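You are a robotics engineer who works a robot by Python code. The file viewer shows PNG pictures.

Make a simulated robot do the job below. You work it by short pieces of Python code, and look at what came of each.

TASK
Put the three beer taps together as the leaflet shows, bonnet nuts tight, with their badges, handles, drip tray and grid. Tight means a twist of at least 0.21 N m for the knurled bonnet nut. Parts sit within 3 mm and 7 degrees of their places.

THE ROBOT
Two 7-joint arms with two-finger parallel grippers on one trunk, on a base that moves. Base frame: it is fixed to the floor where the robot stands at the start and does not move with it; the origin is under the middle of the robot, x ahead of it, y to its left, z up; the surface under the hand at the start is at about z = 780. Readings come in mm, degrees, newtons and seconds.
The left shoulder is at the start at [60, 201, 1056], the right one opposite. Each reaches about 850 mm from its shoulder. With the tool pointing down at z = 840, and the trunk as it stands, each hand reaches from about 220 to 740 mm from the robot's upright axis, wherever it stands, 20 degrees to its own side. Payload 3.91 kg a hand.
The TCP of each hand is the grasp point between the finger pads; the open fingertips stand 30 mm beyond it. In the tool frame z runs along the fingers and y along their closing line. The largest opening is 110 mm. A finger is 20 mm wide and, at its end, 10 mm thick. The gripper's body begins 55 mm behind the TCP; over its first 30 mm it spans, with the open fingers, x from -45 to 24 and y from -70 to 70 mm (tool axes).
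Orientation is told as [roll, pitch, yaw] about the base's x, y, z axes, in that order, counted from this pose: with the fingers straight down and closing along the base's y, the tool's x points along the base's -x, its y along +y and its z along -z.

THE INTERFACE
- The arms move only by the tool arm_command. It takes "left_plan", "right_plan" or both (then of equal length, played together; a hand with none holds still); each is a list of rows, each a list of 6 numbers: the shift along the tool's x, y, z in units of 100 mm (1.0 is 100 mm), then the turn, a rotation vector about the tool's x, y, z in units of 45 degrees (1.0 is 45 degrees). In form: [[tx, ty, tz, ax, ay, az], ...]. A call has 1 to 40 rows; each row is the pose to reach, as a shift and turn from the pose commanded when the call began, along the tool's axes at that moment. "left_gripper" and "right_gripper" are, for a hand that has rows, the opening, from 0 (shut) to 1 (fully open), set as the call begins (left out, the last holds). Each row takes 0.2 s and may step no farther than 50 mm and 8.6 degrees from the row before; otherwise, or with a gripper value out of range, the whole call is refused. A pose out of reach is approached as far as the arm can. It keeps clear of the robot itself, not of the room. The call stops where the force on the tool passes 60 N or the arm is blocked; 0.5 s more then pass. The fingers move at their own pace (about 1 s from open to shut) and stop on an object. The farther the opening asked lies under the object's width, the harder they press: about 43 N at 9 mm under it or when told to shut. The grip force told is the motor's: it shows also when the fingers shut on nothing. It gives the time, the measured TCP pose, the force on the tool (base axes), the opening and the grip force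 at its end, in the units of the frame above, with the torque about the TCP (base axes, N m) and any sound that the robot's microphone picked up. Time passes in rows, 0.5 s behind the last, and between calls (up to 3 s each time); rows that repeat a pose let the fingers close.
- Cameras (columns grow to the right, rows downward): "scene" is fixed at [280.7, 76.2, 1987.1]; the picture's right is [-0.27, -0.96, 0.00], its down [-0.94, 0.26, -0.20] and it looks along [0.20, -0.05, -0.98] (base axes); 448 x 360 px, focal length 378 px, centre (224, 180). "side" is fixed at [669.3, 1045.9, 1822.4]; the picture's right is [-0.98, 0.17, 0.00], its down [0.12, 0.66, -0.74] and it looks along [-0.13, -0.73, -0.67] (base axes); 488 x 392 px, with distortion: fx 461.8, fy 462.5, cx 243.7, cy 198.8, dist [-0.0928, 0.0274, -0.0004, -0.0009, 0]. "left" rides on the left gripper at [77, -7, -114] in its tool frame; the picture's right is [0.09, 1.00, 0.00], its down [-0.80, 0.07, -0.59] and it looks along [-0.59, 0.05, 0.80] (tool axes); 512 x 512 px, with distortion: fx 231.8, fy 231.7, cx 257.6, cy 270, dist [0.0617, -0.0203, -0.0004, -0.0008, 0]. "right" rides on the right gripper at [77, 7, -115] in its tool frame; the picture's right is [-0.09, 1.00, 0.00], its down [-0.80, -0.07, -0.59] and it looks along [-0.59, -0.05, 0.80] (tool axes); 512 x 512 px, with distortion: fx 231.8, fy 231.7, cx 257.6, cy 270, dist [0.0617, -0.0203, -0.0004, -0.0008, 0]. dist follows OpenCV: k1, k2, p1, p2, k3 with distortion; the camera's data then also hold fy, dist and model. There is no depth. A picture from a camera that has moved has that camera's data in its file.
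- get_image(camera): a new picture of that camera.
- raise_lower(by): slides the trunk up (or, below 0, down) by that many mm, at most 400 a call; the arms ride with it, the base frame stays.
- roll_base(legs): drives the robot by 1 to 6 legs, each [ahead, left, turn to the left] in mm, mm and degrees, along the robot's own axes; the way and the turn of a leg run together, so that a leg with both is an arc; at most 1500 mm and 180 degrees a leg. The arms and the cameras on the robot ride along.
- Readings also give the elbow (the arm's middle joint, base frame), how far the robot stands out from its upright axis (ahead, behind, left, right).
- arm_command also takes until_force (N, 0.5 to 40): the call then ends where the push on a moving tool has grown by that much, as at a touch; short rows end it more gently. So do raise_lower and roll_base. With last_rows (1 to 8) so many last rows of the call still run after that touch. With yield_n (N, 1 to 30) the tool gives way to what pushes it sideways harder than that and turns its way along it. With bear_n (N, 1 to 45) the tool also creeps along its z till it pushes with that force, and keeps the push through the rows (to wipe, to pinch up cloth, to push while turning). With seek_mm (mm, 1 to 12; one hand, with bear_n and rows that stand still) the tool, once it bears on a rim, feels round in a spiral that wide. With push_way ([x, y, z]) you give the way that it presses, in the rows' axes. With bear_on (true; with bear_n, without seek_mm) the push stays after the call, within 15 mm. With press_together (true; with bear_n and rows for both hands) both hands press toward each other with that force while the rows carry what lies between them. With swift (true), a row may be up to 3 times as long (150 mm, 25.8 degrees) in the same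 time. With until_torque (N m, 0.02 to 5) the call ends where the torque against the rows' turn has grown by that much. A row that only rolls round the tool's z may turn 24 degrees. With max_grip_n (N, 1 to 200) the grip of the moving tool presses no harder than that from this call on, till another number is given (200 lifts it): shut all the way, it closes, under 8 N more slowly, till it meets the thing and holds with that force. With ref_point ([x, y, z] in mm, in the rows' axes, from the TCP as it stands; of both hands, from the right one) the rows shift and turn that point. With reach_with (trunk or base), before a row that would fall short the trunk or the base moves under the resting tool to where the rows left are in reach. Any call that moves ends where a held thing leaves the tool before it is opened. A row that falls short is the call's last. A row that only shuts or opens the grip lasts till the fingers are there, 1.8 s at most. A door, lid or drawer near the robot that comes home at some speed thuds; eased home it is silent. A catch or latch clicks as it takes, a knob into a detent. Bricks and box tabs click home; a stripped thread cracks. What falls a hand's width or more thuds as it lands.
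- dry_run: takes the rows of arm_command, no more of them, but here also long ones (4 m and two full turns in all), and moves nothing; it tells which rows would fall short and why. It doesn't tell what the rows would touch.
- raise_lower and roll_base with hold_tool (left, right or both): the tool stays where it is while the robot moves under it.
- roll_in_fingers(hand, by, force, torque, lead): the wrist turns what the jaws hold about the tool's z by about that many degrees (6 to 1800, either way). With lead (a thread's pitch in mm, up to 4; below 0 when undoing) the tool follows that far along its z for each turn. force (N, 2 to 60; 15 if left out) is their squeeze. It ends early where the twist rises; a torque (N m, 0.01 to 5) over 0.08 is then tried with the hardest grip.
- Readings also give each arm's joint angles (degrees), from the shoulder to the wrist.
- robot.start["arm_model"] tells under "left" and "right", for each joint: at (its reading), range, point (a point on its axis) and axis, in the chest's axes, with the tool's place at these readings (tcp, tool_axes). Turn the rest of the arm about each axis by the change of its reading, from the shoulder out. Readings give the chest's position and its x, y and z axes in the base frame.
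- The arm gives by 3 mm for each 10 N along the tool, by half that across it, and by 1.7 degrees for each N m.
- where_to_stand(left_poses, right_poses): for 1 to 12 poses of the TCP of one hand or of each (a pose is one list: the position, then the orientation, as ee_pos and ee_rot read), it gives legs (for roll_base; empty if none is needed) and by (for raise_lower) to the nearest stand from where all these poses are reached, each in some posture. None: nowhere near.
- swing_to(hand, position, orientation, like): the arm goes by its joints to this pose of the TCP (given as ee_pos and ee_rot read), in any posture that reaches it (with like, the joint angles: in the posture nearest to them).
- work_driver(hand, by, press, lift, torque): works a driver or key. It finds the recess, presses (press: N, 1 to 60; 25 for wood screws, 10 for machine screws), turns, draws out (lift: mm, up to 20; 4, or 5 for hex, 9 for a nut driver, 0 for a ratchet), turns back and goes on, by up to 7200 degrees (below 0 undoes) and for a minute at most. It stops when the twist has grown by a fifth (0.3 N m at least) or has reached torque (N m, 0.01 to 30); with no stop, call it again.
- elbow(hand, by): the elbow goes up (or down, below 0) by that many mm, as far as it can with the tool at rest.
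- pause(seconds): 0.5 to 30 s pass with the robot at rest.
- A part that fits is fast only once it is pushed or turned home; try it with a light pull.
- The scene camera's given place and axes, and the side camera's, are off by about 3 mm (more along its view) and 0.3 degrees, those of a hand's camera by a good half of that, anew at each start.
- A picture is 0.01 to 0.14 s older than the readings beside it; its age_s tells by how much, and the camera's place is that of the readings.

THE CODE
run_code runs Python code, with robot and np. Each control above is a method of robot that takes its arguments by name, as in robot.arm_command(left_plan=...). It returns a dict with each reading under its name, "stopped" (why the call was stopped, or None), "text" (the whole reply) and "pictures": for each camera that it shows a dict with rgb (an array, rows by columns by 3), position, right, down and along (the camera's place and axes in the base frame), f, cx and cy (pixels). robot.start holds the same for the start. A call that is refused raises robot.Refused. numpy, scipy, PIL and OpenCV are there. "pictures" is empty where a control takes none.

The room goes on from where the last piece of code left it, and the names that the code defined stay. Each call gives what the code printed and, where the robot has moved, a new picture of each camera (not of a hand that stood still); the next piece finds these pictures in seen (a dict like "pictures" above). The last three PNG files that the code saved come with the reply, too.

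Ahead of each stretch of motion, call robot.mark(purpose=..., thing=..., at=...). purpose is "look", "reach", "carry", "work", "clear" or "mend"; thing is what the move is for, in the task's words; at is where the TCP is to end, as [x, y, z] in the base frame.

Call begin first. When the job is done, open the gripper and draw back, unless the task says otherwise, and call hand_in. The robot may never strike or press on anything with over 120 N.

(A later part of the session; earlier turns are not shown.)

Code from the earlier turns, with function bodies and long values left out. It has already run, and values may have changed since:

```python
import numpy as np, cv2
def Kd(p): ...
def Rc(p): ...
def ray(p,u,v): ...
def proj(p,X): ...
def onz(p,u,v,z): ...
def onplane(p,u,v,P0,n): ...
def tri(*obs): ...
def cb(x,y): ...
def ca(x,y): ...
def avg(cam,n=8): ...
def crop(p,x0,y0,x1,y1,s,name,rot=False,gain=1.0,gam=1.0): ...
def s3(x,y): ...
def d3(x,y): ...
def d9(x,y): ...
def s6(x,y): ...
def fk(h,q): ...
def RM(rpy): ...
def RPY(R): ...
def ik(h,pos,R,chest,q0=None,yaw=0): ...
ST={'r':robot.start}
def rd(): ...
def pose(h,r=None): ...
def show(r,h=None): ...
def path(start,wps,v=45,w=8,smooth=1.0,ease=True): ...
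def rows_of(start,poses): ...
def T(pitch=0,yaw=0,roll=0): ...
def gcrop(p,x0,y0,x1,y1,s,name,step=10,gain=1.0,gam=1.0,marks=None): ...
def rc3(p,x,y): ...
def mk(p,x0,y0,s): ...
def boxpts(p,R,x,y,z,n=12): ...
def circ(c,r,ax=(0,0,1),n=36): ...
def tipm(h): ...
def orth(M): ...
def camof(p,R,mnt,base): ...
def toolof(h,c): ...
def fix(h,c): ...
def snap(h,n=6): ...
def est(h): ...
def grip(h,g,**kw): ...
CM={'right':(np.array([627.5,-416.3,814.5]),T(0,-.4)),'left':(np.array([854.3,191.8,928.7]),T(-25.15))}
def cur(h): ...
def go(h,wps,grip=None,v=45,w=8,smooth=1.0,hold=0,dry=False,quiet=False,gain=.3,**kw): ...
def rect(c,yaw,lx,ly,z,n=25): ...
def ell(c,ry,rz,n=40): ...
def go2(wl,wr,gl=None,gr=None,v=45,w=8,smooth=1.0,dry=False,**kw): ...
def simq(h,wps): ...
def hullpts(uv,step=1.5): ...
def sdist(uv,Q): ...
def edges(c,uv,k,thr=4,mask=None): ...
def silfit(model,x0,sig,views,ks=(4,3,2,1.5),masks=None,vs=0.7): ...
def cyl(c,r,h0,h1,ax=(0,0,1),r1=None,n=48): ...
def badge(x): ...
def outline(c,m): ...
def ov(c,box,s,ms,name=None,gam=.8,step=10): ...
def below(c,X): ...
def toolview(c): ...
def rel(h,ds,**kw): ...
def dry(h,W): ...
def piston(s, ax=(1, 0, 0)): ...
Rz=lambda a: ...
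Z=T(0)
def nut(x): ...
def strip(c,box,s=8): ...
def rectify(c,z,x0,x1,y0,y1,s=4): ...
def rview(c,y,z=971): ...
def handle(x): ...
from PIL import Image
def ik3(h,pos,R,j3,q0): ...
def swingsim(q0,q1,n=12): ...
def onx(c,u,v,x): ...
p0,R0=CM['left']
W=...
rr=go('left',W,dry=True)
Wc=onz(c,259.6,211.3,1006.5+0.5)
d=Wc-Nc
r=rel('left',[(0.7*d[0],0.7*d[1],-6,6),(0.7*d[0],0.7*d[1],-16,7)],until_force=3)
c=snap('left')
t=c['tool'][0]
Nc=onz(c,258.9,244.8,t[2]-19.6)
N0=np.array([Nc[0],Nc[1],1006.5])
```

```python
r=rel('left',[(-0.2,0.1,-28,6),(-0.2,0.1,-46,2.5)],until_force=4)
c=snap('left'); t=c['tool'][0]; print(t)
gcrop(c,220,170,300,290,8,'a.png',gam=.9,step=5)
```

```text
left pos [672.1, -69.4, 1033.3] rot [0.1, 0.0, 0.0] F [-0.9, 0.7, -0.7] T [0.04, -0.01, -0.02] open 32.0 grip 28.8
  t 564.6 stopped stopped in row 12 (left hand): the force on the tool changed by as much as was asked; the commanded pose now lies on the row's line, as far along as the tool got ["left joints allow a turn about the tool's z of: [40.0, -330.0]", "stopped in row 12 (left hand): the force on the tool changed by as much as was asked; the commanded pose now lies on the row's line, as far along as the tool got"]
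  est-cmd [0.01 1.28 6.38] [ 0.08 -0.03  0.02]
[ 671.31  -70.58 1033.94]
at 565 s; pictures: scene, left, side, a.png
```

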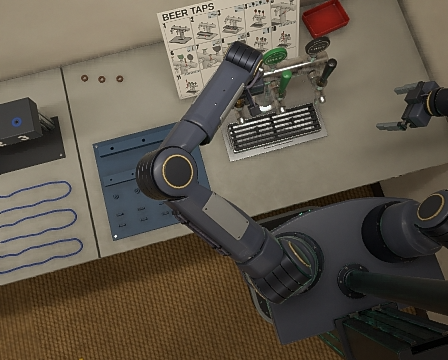

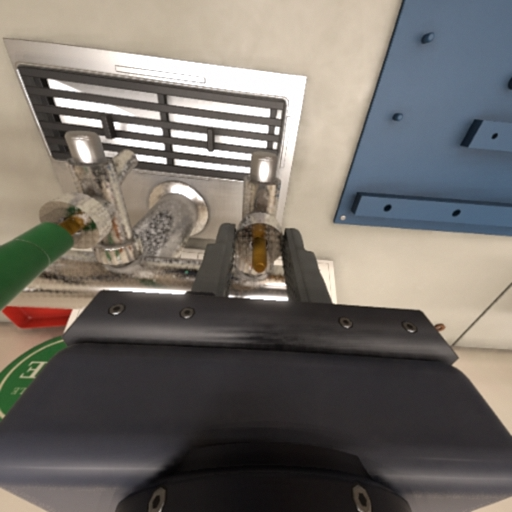

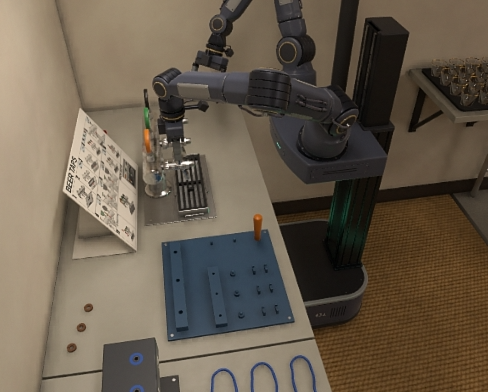

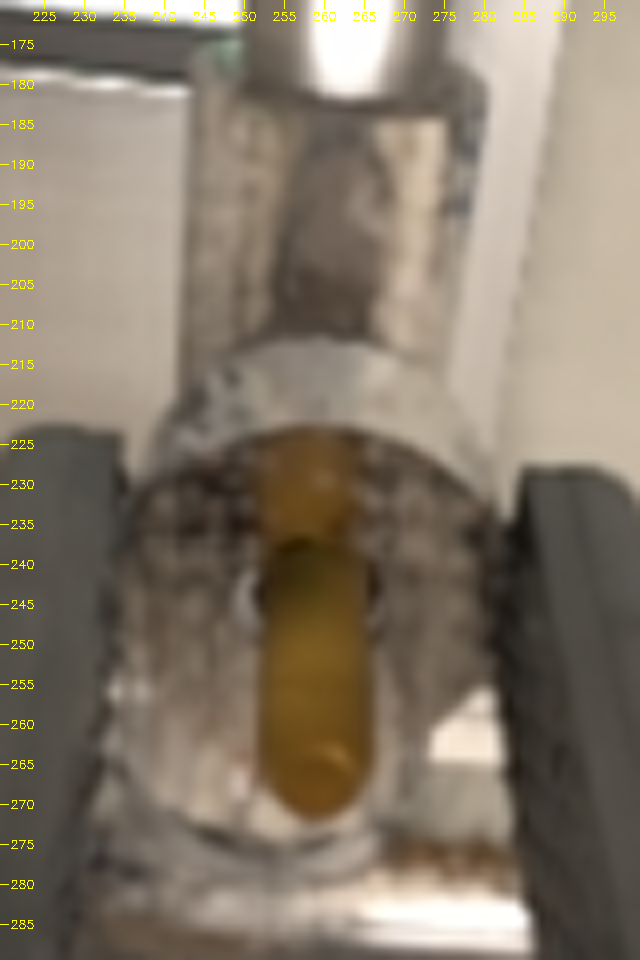

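```python
robot.mark(purpose='work',thing='bonnet nut of the left tap',at=[671.4,-70.5,1028])
r=robot.roll_in_fingers(hand='left',by=1800,force=15,torque=0.3,lead=1.5); ST['r']=r; show(r,'left')
c=snap('left'); print(c['tool'][0]); gcrop(c,200,170,320,300,7,'a.png',gam=.9,step=10)
```

```text
left pos [670.6, -70.3, 1033.7] rot [-0.4, -0.1, -20.5] F [0.1, 0.3, 0.0] T [-0.01, -0.01, -0.03] open 50.5 grip 0.0
  t 625.2 stopped None ['fingers rolled: 920.0', 'strokes: 6']
[ 671.21  -70.05 1031.8 ]
at 625 s; pictures: scene, left, side, a.png
```

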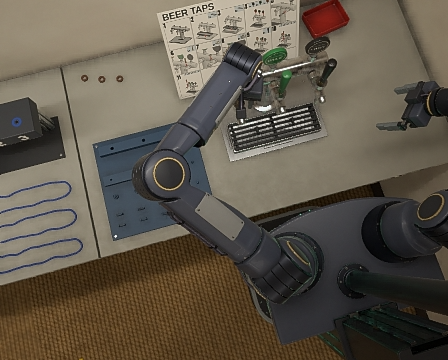

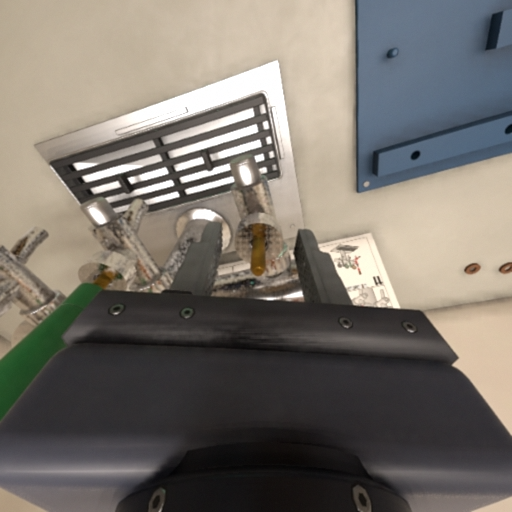

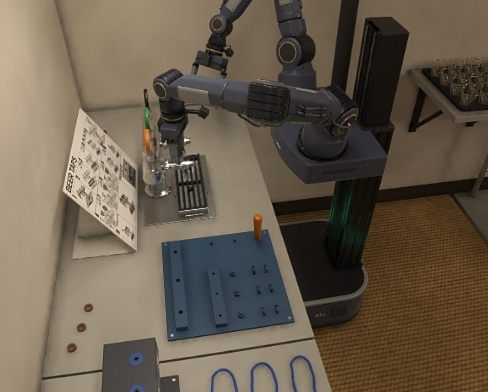

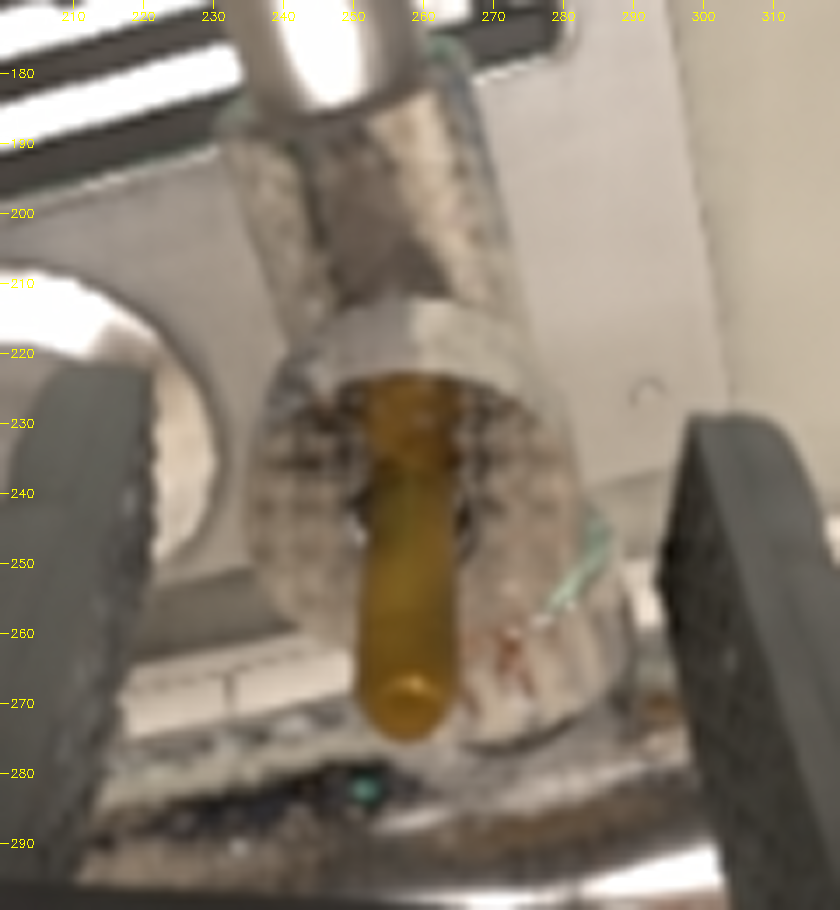

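```python
r=robot.roll_in_fingers(hand='left',by=1200,force=15,torque=0.3,lead=1.5); ST['r']=r; show(r,'left')
c=snap('left'); N3t=c; print(c['tool'][0]); gcrop(c,200,170,320,300,7,'a.png',gam=.9,step=10)
```

```text
left pos [671.0, -70.6, 1033.8] rot [0.0, -0.2, 137.3] F [0.2, 0.0, 0.0] T [0.01, 0.02, 0.0] open 49.4 grip 0.0
  t 671.3 stopped the twist at the wrist rose to the torque asked for ['fingers rolled: 193.0', 'strokes: 5', 'stopped: the twist at the wrist rose to the torque asked for']
[ 670.61  -71.01 1032.5 ]
at 671 s; pictures: scene, left, side, a.png
```

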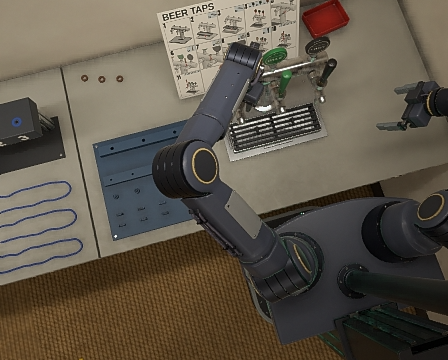

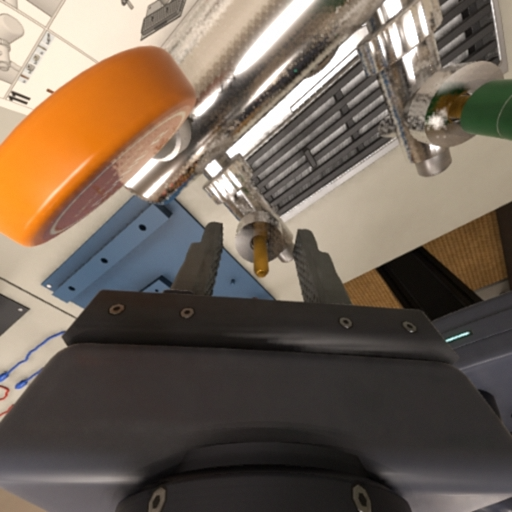

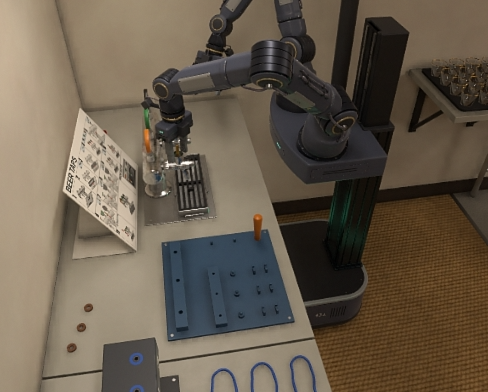

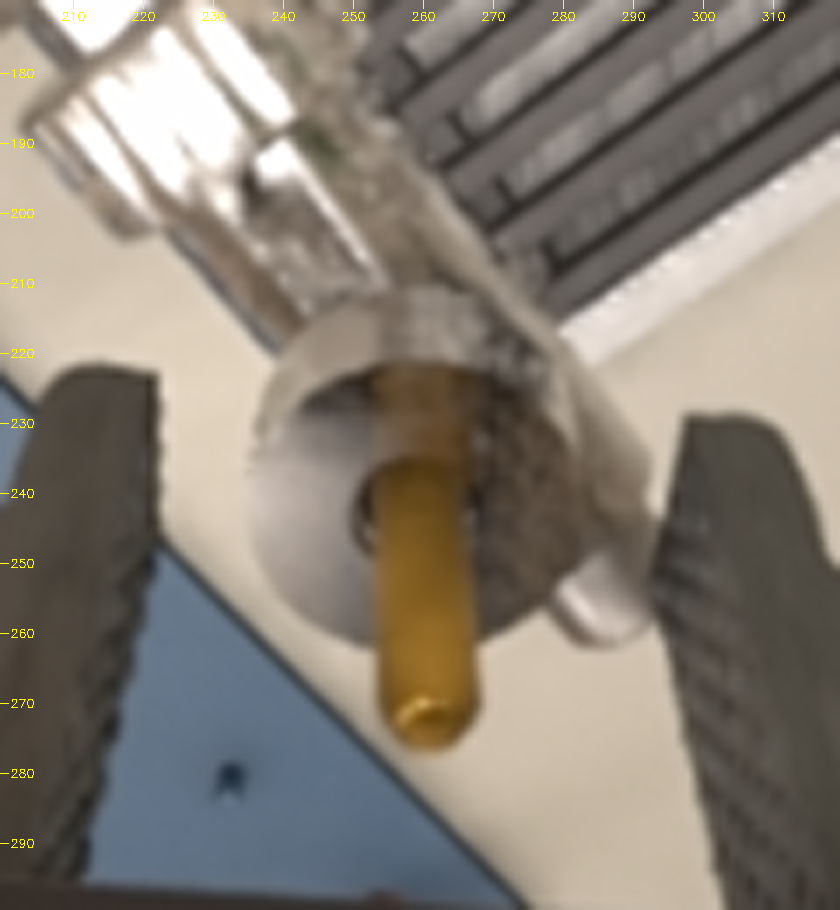

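```python
CM['left']=est('left'); p0,R0=CM['left']
Y50=T(0,50)
W=[(p0+[0,0,28],R0,22),(p0+[0,0,56],T(0,128),25),(np.array([590,10,1075.]),T(0,92)),(np.array([480,88,985.]),T(0,56)),(np.array([461.5,99.5,948.]),Y50,30),(np.array([461.3,99.5,923.]),Y50,20)]
r=dry('left',[w[:2] for w in W]+[((461.8,99.7,860),Y50),((461.8,99.7,910),Y50),((540,50,1040),T(0,30)),((640,-40,1145),T(0,5)),((671,-70,1150),Z)])
r2=go('left',W,dry=True)
if 'every row' in r['text'] and 'every row' in r2['text']:
    robot.mark(purpose='reach',thing='orange handle',at=[461.8,99.7,862])
    r=go('left',W,grip=0.42); print(r['left_joint angles'])
    c=snap('left'); print(c['tool'][0]); gcrop(c,220,160,300,260,10,'a.png',gam=.9,step=5)
    x,off,res=silfit(handle,[461.8,99.7,788,882,9,12.5,0,0],[3,3,.5,.5,.3,.3,.5,.5],[c]); print(x,off,res); d=x[:2]+0.5*x[6:8]+off[0,:2]-c['tool'][0][:2]; print(d)
```

```text
every row is in reach
16 every row is in reach
left pos [460.0, 100.8, 919.8] rot [-0.3, 0.1, 50.2] F [0.0, 0.5, -0.2] T [0.01, -0.02, -0.01] open 46.3 grip 0.0
  t 674.9 stopped None ["left joints allow a turn about the tool's z of: [80.0, -310.0]"]
  est-cmd [-1.35  0.93 -2.75] [-0.21 -0.2   0.2 ]
[60.4, 27.5, 38.3, 130.7, 113.0, -37.5, -98.3]
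[459.91 100.07 920.71]
[461.44  99.48 787.97 882.09   9.04  12.96  -0.19   0.33] [[-0.02 -0.01  0.12]] 0.23441577522964963
[ 1.42 -0.43]
at 675 s; pictures: scene, left, side, a.png
```

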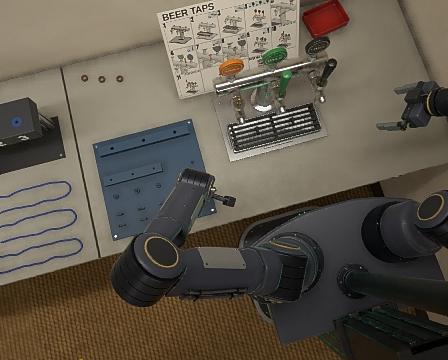

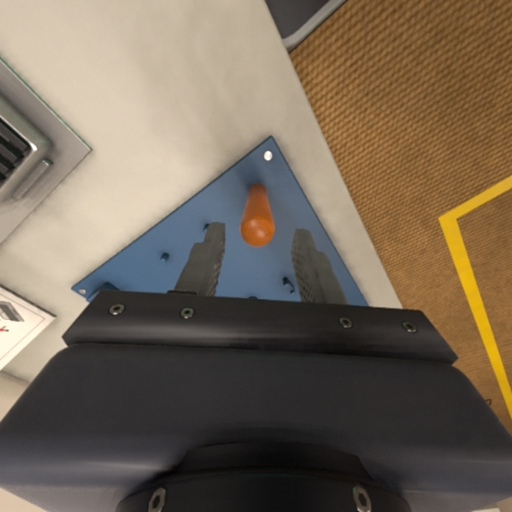

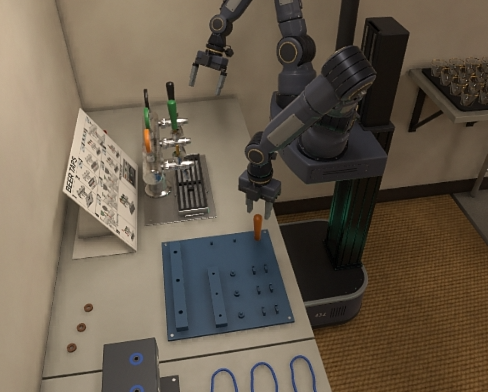

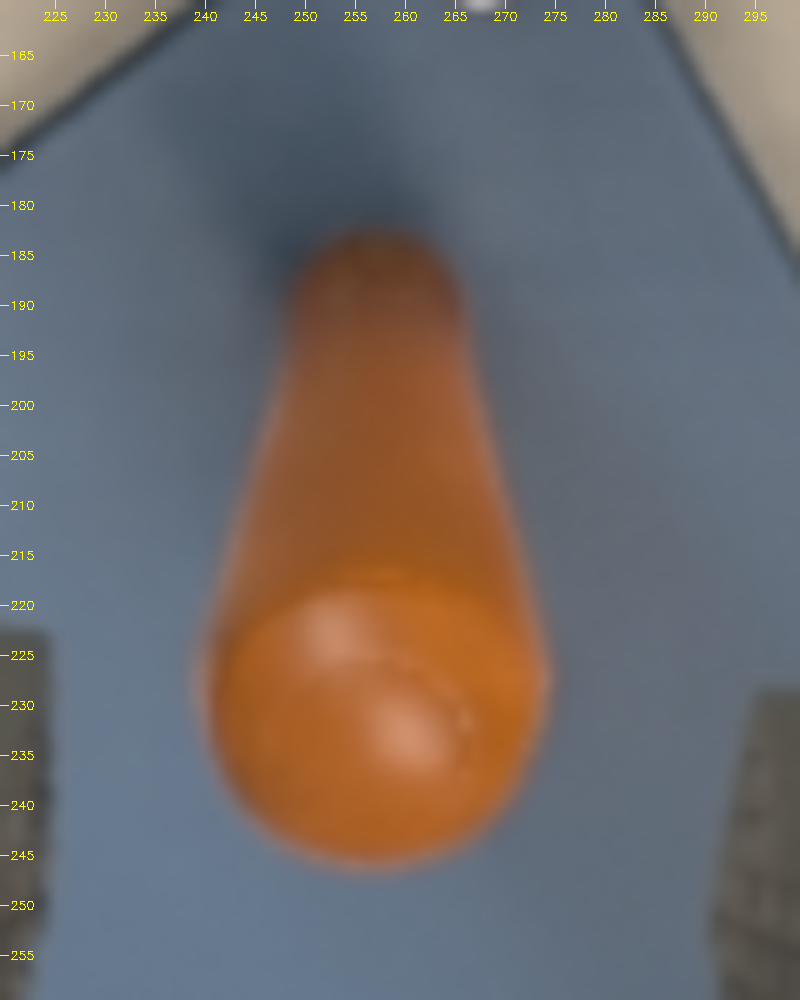

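```python
r=rel('left',[(0.5*d[0],0.5*d[1],-58,22)],until_force=8)
c=snap('left'); print(c['tool'][0]); tv=toolview(c)
gcrop(c,210,180,310,310,7,'a.png',gam=0.8)
x,off,res=silfit(handle,[0,0,-74,20,9,12.5,0,0],[3,3,1,1,.3,.3,1,1],[tv]); print(x,off,res)
```

```text
left pos [461.1, 98.0, 863.1] rot [-0.3, 0.0, 50.2] F [-0.3, 0.1, 0.1] T [-0.01, 0.04, 0.0] open 46.3 grip 0.0
  t 677.7 stopped None ["left joints allow a turn about the tool's z of: [80.0, -310.0]"]
  est-cmd [ 0.91 -1.3   0.55] [ 0.04 -0.03 -0.03]
[462.05  99.83 862.5 ]
[ -0.34   0.88 -74.1   20.31   8.76  12.95   0.05  -0.38] [[-0.02  0.04  0.09]] 0.2725249831460701
at 678 s; pictures: scene, left, side, a.png
```

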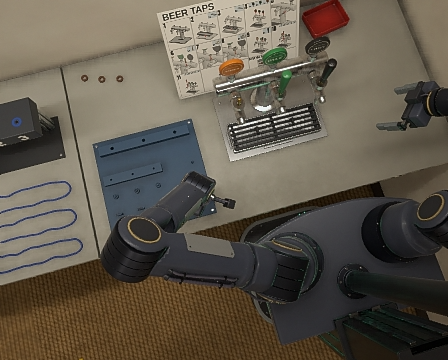

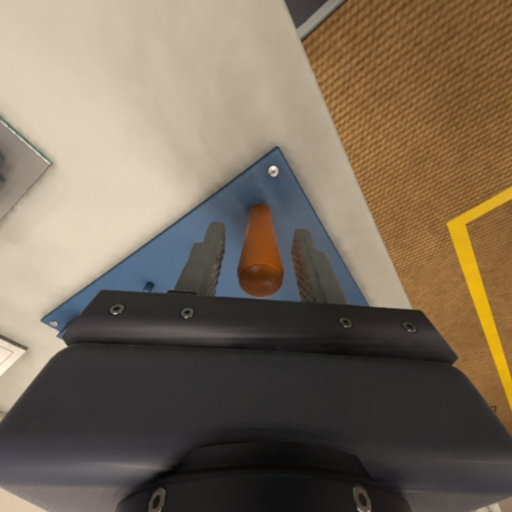

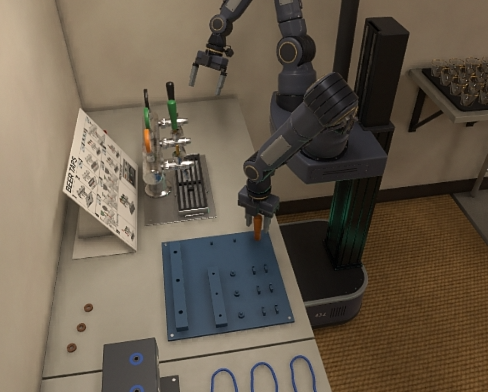

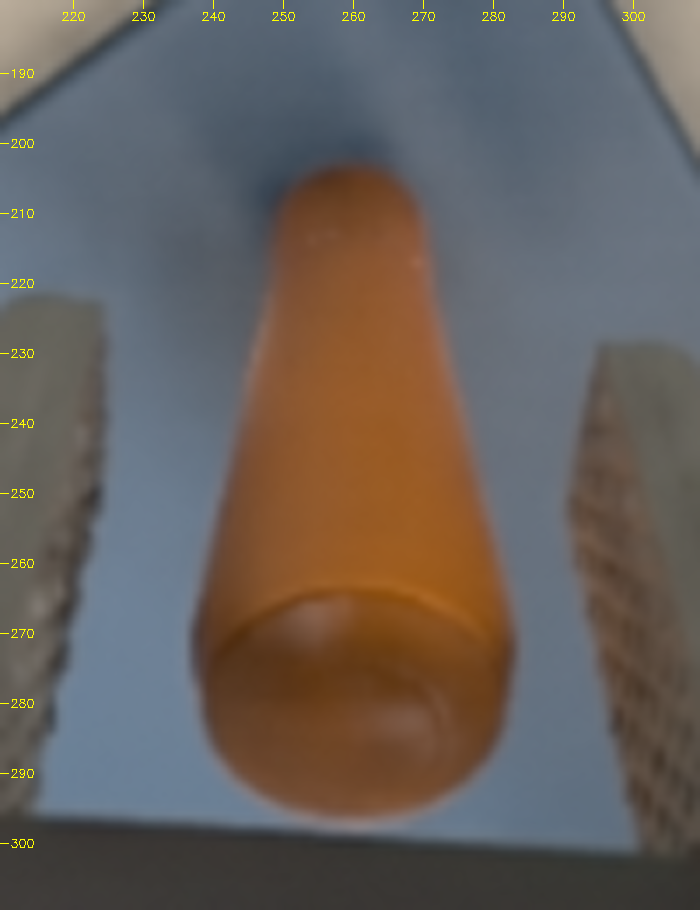

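```python
r=grip('left',0.0,max_grip_n=45)
c=snap('left'); H_or=c; tv=toolview(c)
x,off,res=silfit(handle,[-0.3,0,-74.5,20.5,8.5,13,0,0],[3,3,.5,.5,.3,.3,1,1],[tv]); print(x,off,res)
CM['left']=est('left'); p0,R0=CM['left']
W=[(p0+[0,0,12],R0,12),(p0+[0,0,45],R0,25),(np.array([535,60,1040.]),T(0,30)),(np.array([625,-25,1145.]),T(0,8)),(np.array([664,-62,1160.]),Z),(np.array([671.5,-70.5,1149.]),Z,15)]
rr=go('left',W,dry=True)
if 23<r['left_opening']<27 and 'every row' in rr['text']:
    robot.mark(purpose='carry',thing='orange handle',at=[671.5,-70.5,1097])
    r=go('left',W); print(r['left_joint angles'])
    c=snap('left'); print(c['tool'][0]); gcrop(c,230,165,290,235,14,'a.png',gam=0.8,step=5)
```

```text
left pos [460.9, 99.7, 864.0] rot [-0.2, 0.1, 50.2] F [0.9, -1.0, 1.9] T [0.03, 0.0, -0.03] open 24.3 grip 43.1
  t 678.6 stopped None ["left joints allow a turn about the tool's z of: [80.0, -310.0]"]
[ -0.63  -0.04 -74.47  20.42   8.85  12.59  -0.12   0.27] [[-0.02 -0.   -0.11]] 0.24813507851285976
13 every row is in reach
left pos [671.4, -72.1, 1146.0] rot [0.3, 0.1, -0.1] F [0.1, -0.1, -1.2] T [-0.04, -0.02, 0.0] open 24.3 grip 43.5
  t 681.7 stopped None ["left joints allow a turn about the tool's z of: [40.0, -330.0]"]
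  est-cmd [ 0.29 -1.93 -2.42] [ 0.22  0.04 -0.11]
[19.4, 41.9, 57.9, 79.4, 129.0, -90.8, -139.9]
[ 672.17  -72.76 1147.16]
at 682 s; pictures: scene, left, side, a.png
```

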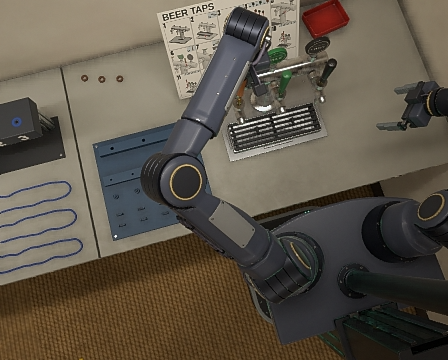

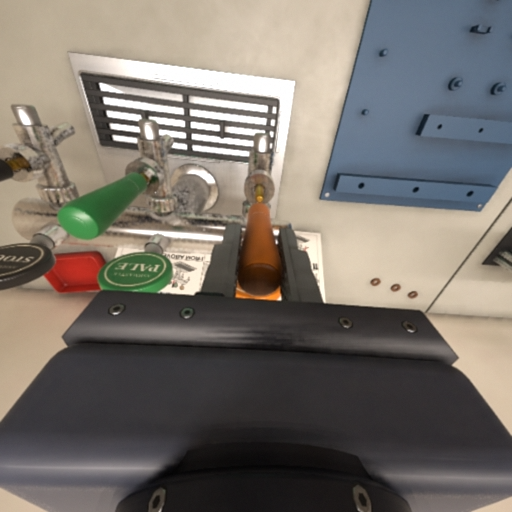

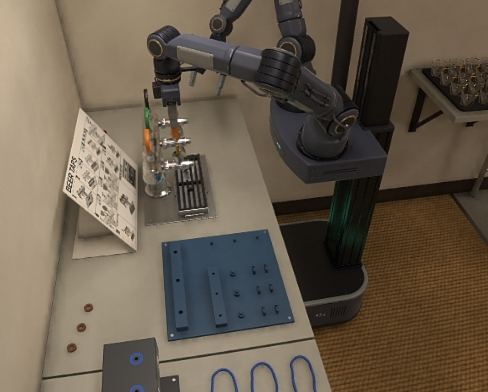

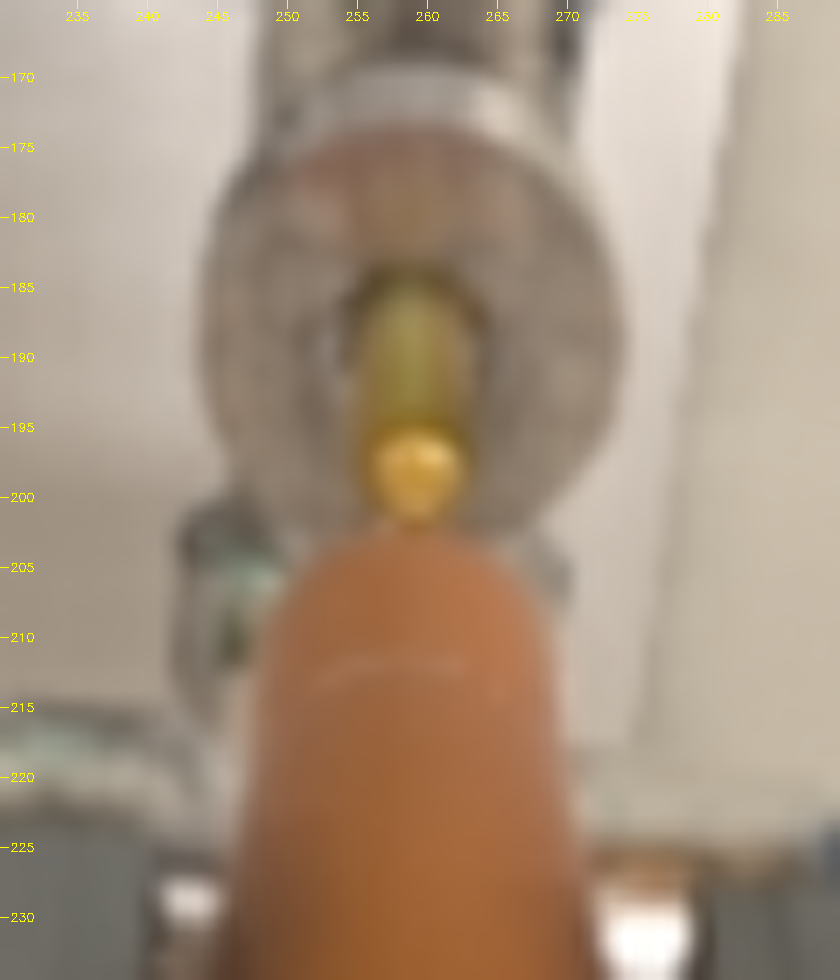

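```python
tv=toolview(c); z0=1146.6; HO_hover=c
Lv=onz(tv,259.2,198.2,1040-z0); Nt=onz(tv,258.9,188.8,1009.3-z0); Hb=np.array([-1.1,0.1,0]); print(Lv,Nt); d=Lv-Hb; print(d)
r=rel('left',[(0.6*d[0],0.6*d[1]+0.1,-14,8)],until_force=5)
c=snap('left'); print(c['tool'][0]); tv=toolview(c); z0=(c['tool'][0][2]+r['left_ee_pos'][2])/2
gcrop(tv,230,170,290,240,14,'a.png',gam=0.8,step=5,marks=[circ([-1.1,0.1,1009.3-z0],16.5),circ([-1.1,0.1,1040-z0],4)])
```

```text
[  -1.74    0.81 -106.6 ] [  -1.06    0.76 -137.3 ]
[  -0.64    0.71 -106.6 ]
left pos [672.6, -70.6, 1132.7] rot [0.3, 0.1, 0.0] F [-0.1, -0.6, -0.8] T [0.0, 0.03, -0.02] open 24.3 grip 42.9
  t 682.7 stopped None ["left joints allow a turn about the tool's z of: [40.0, -330.0]"]
  est-cmd [2.   2.02 0.86] [ 0.03 -0.01  0.08]
[ 674.19  -69.17 1134.18]
at 683 s; pictures: scene, left, side, a.png
```

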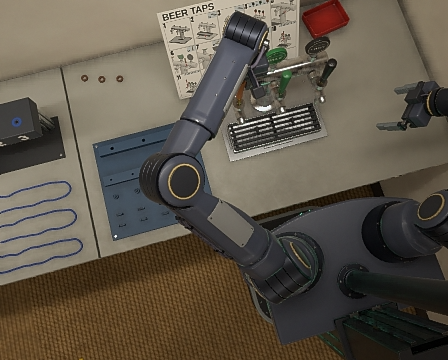

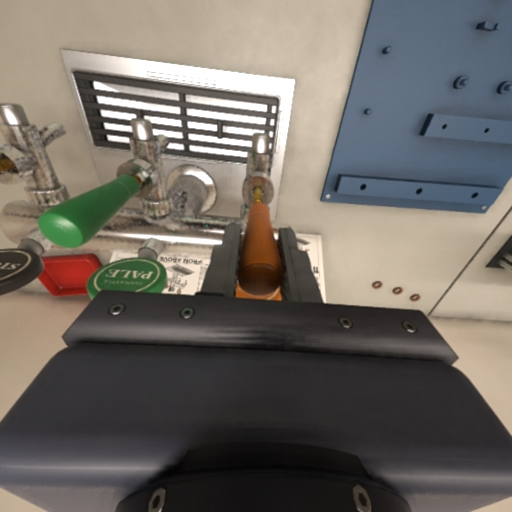

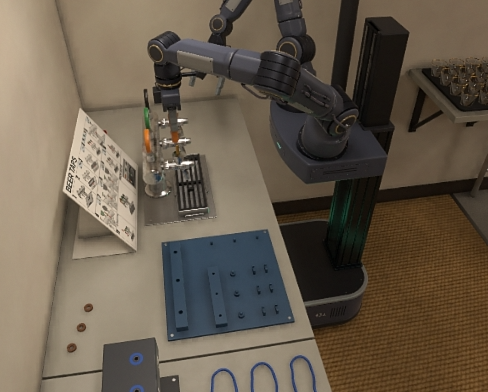

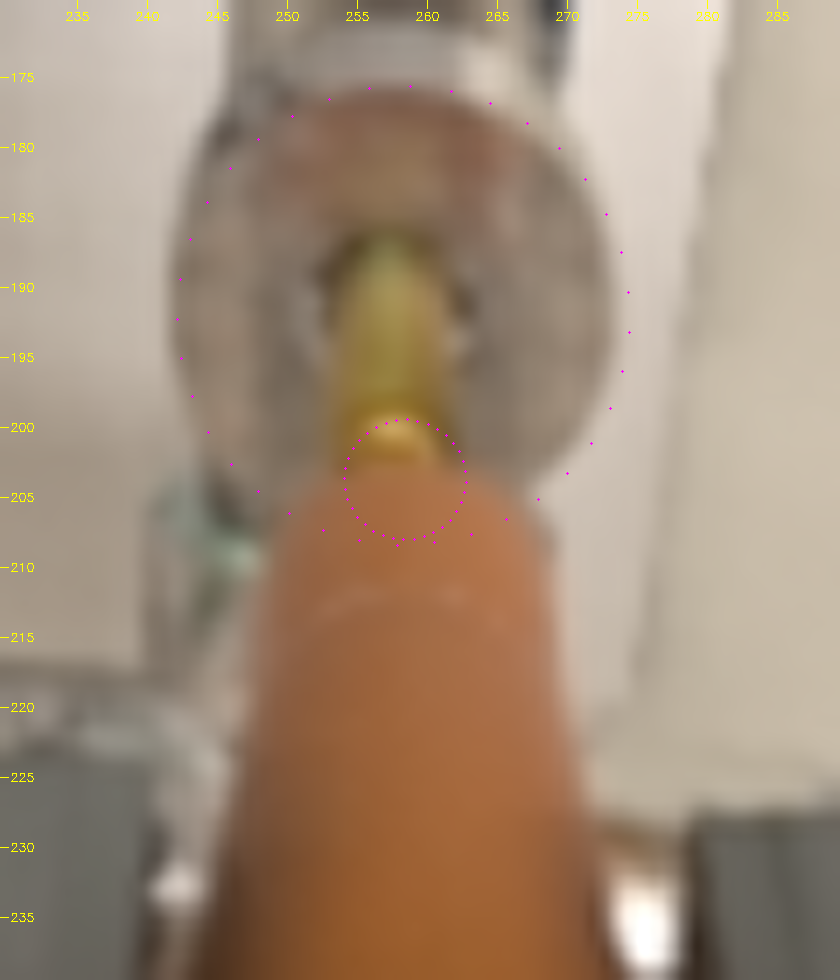

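```python
r=rel('left',[(-0.4,-0.4,-13,7),(-0.4,-0.4,-48,4)],until_force=6)
c=snap('left'); print(c['tool'][0]); tv=toolview(c); z0=c['tool'][0][2]
gcrop(tv,220,170,300,300,8,'a.png',gam=0.8,step=5,marks=[circ([-1.1,0.1,1009.3-z0],16.5)])
```

```text
left pos [671.9, -72.4, 1099.6] rot [0.6, 0.2, 0.0] F [-0.5, -0.7, 1.0] T [0.0, 0.05, -0.01] open 24.7 grip 43.2
  t 685.4 stopped stopped in row 10 (left hand): the force on the tool changed by as much as was asked; the commanded pose now lies on the row's line, as far along as the tool got ["left joints allow a turn about the tool's z of: [40.0, -330.0]", 'heard: snap', "stopped in row 10 (left hand): the force on the tool changed by as much as was asked; the commanded pose now lies on the row's line, as far along as the tool got"]
  est-cmd [-1.13 -1.25 13.73] [0.34 0.09 0.05]
[ 671.83  -70.66 1098.74]
at 685 s; pictures: scene, left, side, a.png
```

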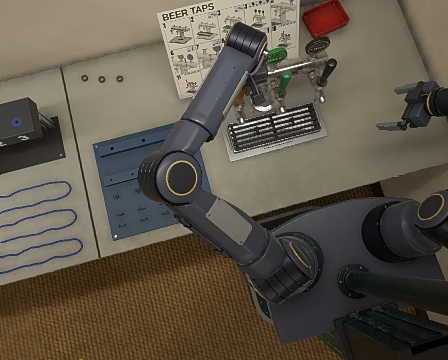

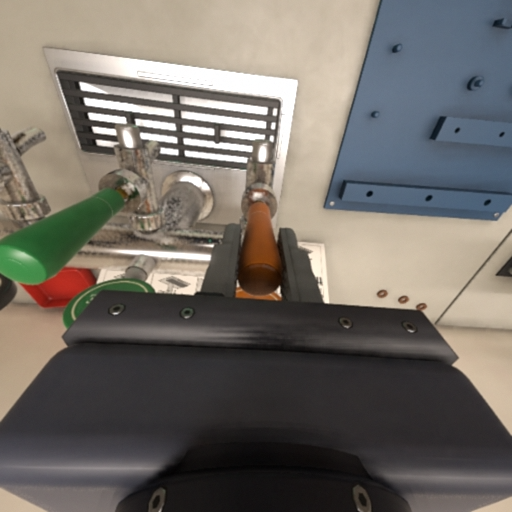

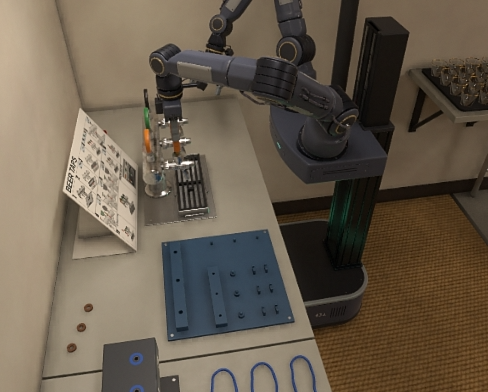

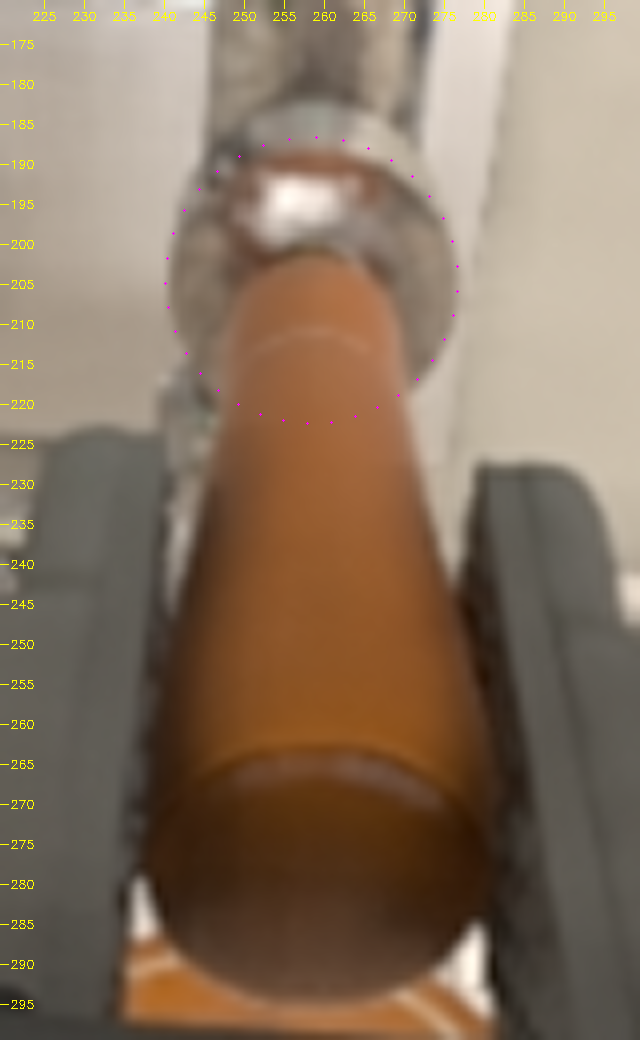

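```python
CM['left']=est('left'); p0=CM['left'][0]
W=[(p0+[0,0,66],Z,30),(np.array([610,-90,1178.]),T(-10)),(np.array([515,-125,1175.]),T(-30))]
rr=go('left',W,dry=True)
if 'every row' in rr['text']:
    robot.mark(purpose='clear',thing='orange handle',at=[515,-125,1175])
    r=grip('left',0.5)
    CM['left']=est('left')
    r=go('left',W,grip=1.0); print(r['left_joint angles'])
    c=snap('left',10); FIN=c; print(c['tool'][0]); gcrop(c,110,110,400,320,4,'a.png',gam=0.85,step=20)
    s=avg('scene',10); gcrop(s,200,30,350,175,7,'b.png',gam=0.85); s2=avg('side',10); gcrop(s2,125,70,235,235,6,'c.png',gam=0.85)
```

```text
8 every row is in reach
left pos [671.8, -72.9, 1099.1] rot [0.3, -0.3, 0.1] F [0.5, 0.5, 0.4] T [-0.01, 0.02, -0.01] open 54.3 grip 0.0
  t 686.2 stopped None ["left joints allow a turn about the tool's z of: [40.0, -330.0]"]
left pos [515.9, -124.3, 1176.0] rot [0.0, -29.7, -0.2] F [-0.3, -0.1, -0.4] T [0.0, 0.04, 0.02] open 110.0 grip 0.0
  t 688.3 stopped None ["left joints allow a turn about the tool's z of: [50.0, -310.0]"]
  est-cmd [1.35 0.99 0.88] [ 0.03  0.36 -0.17]
[35.8, -5.7, 72.3, 124.0, 143.6, -49.4, -126.6]
[ 516.81 -123.73 1175.75]
at 688 s; pictures: scene, left, side, a.png, b.png, c.png
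```

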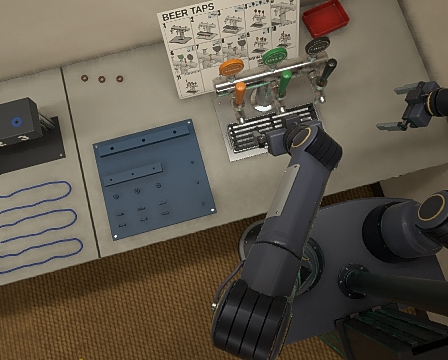

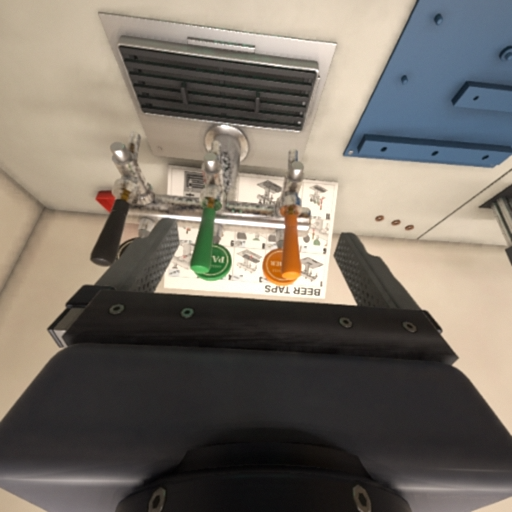

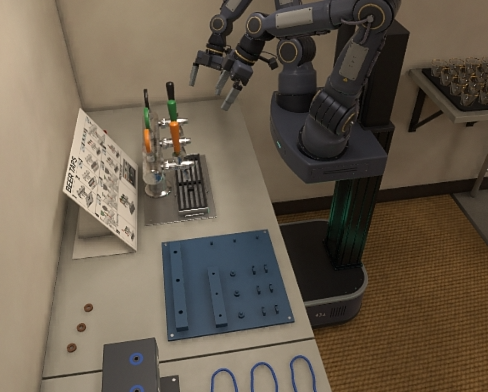

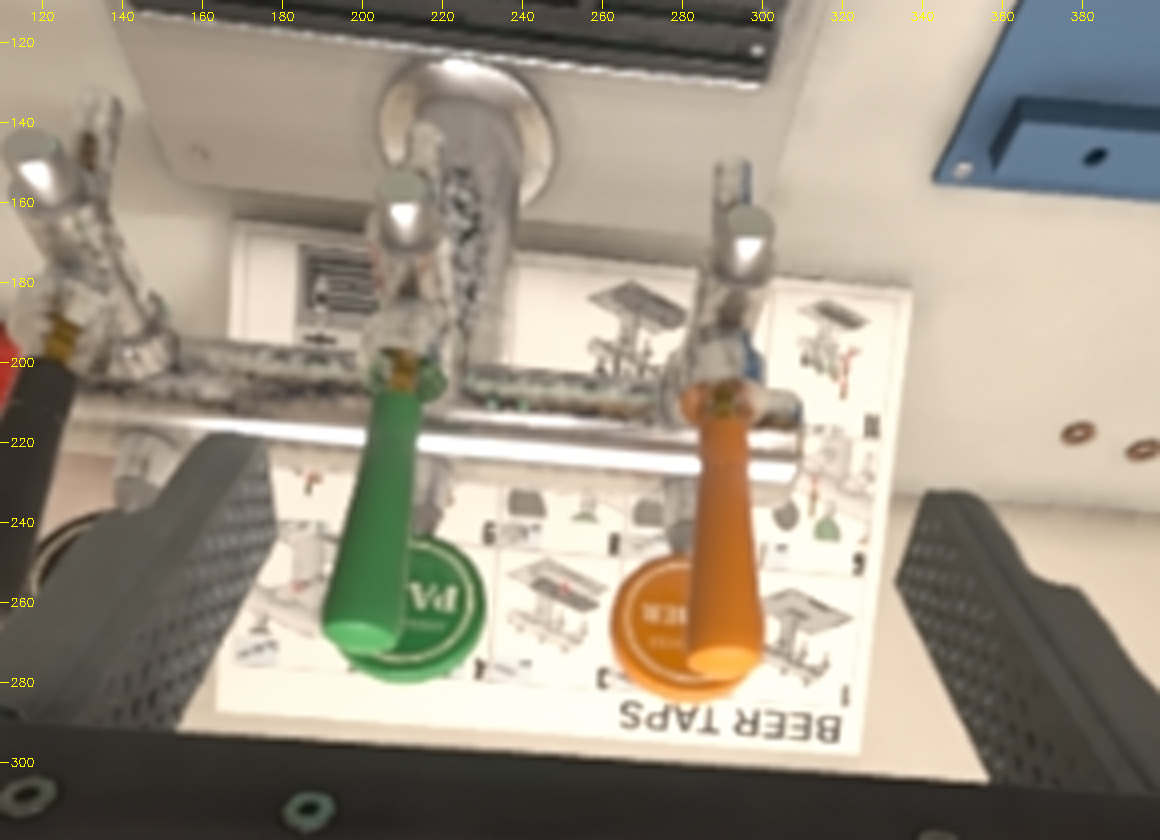

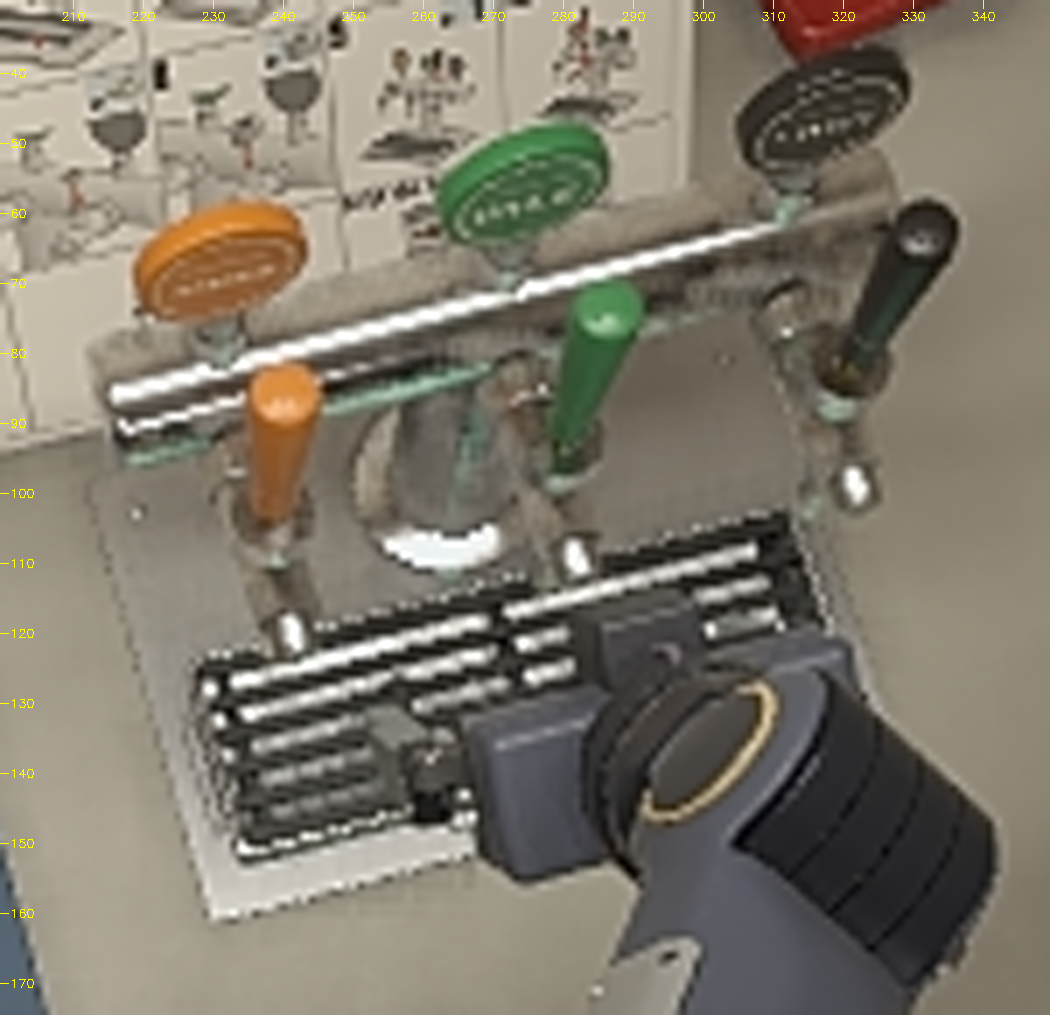

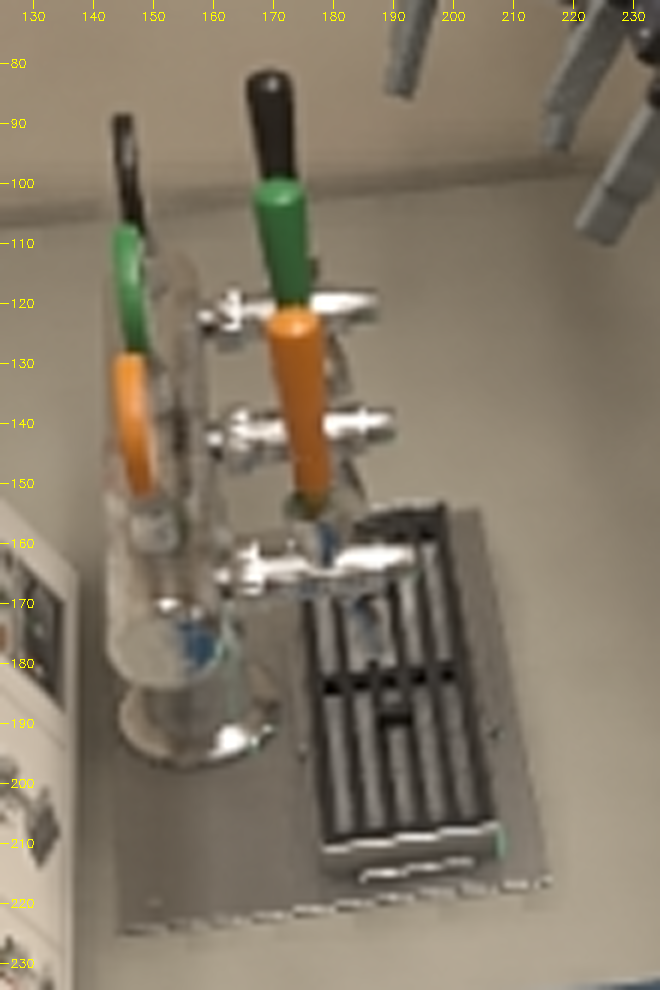

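```python
c=FIN
ims=[]
for (X,Y) in ((671,-310.5),(671.1,-190.6),(671.4,-70.7)):
    u,v=proj(c,np.array([[X,Y,1005.]]))[0]; u=int(u);v=int(v)
    mk_=[circ([X,Y,1009.3],16.5),circ([X,Y,993.3],16.5),circ([X,Y,1023.3],9),cyl([624.3,Y,970.7],9,0,0.1,(1,0,0))]
    a=gcrop(c,u-22,v-52,u+22,v+28,9,None,gam=0.9,step=10,marks=mk_); b=gcrop(c,u-22,v-52,u+22,v+28,9,None,gam=0.9,step=10)
    ims.append(np.vstack([a,b]))
    x,off,res=silfit(handle,[X,Y,1023.3,1117.5,9,12.7,0,0],[1,1,3,3,.2,.2,3,3],[c]); print(np.round(x,1),off,res)
Image.fromarray(np.hstack(ims)).save('a.png')
Image.fromarray(np.clip(c['rgb'],0,255).astype(np.uint8)[::-1,::-1][200:512,100:440]).resize((1360,1248),Image.BICUBIC).save('b.png')
```

```text
Traceback (most recent call last):
  File "code169", line 4, in <module>
    u,v=proj(c,np.array([[X,Y,1005.]]))[0]; u=int(u);v=int(v)
    ^^^
TypeError: cannot unpack non-iterable numpy.float64 object
at 688 s; pictures: none, as the robot has not moved
```

```python
c=FIN
ims=[]
for (X,Y) in ((671,-310.5),(671.1,-190.6),(671.4,-70.7)):
    u,v=np.ravel(proj(c,np.array([[X,Y,1005.]]))); u=int(u);v=int(v)
    mk_=[circ([X,Y,1009.3],16.5),circ([X,Y,993.3],16.5),circ([X,Y,1023.3],9),cyl([624.3,Y,970.7],9,0,0.1,(1,0,0))]
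    a=gcrop(c,u-22,v-52,u+22,v+28,9,None,gam=0.9,step=10,marks=mk_); b=gcrop(c,u-22,v-52,u+22,v+28,9,None,gam=0.9,step=10)
    ims.append(np.vstack([a,b]))
    x,off,res=silfit(handle,[X,Y,1023.3,1117.5,9,12.7,0,0],[1,1,3,3,.2,.2,3,3],[c]); print(np.round(x,1),off,res)
Image.fromarray(np.hstack(ims)).save('a.png')
Image.fromarray(np.clip(c['rgb'],0,255).astype(np.uint8)[::-1,::-1][200:512,130:450]).resize((1280,1248),Image.BICUBIC).save('b.png')
```

```text
[ 671.1 -310.3 1021.8 1117.5    8.3   12.7   -0.5   -0.6] [[ 0.06  0.1  -0.07]] 0.21952051469604328
[ 671.1 -190.4 1022.6 1119.1    8.4   12.8   -0.6   -0.7] [[0.01 0.09 0.03]] 0.22163474845262954
[ 671.4  -70.6 1022.9 1119.6    8.5   12.8   -0.1   -0.8] [[0.01 0.03 0.06]] 0.24032182539383484
at 688 s; pictures: a.png, b.png
```

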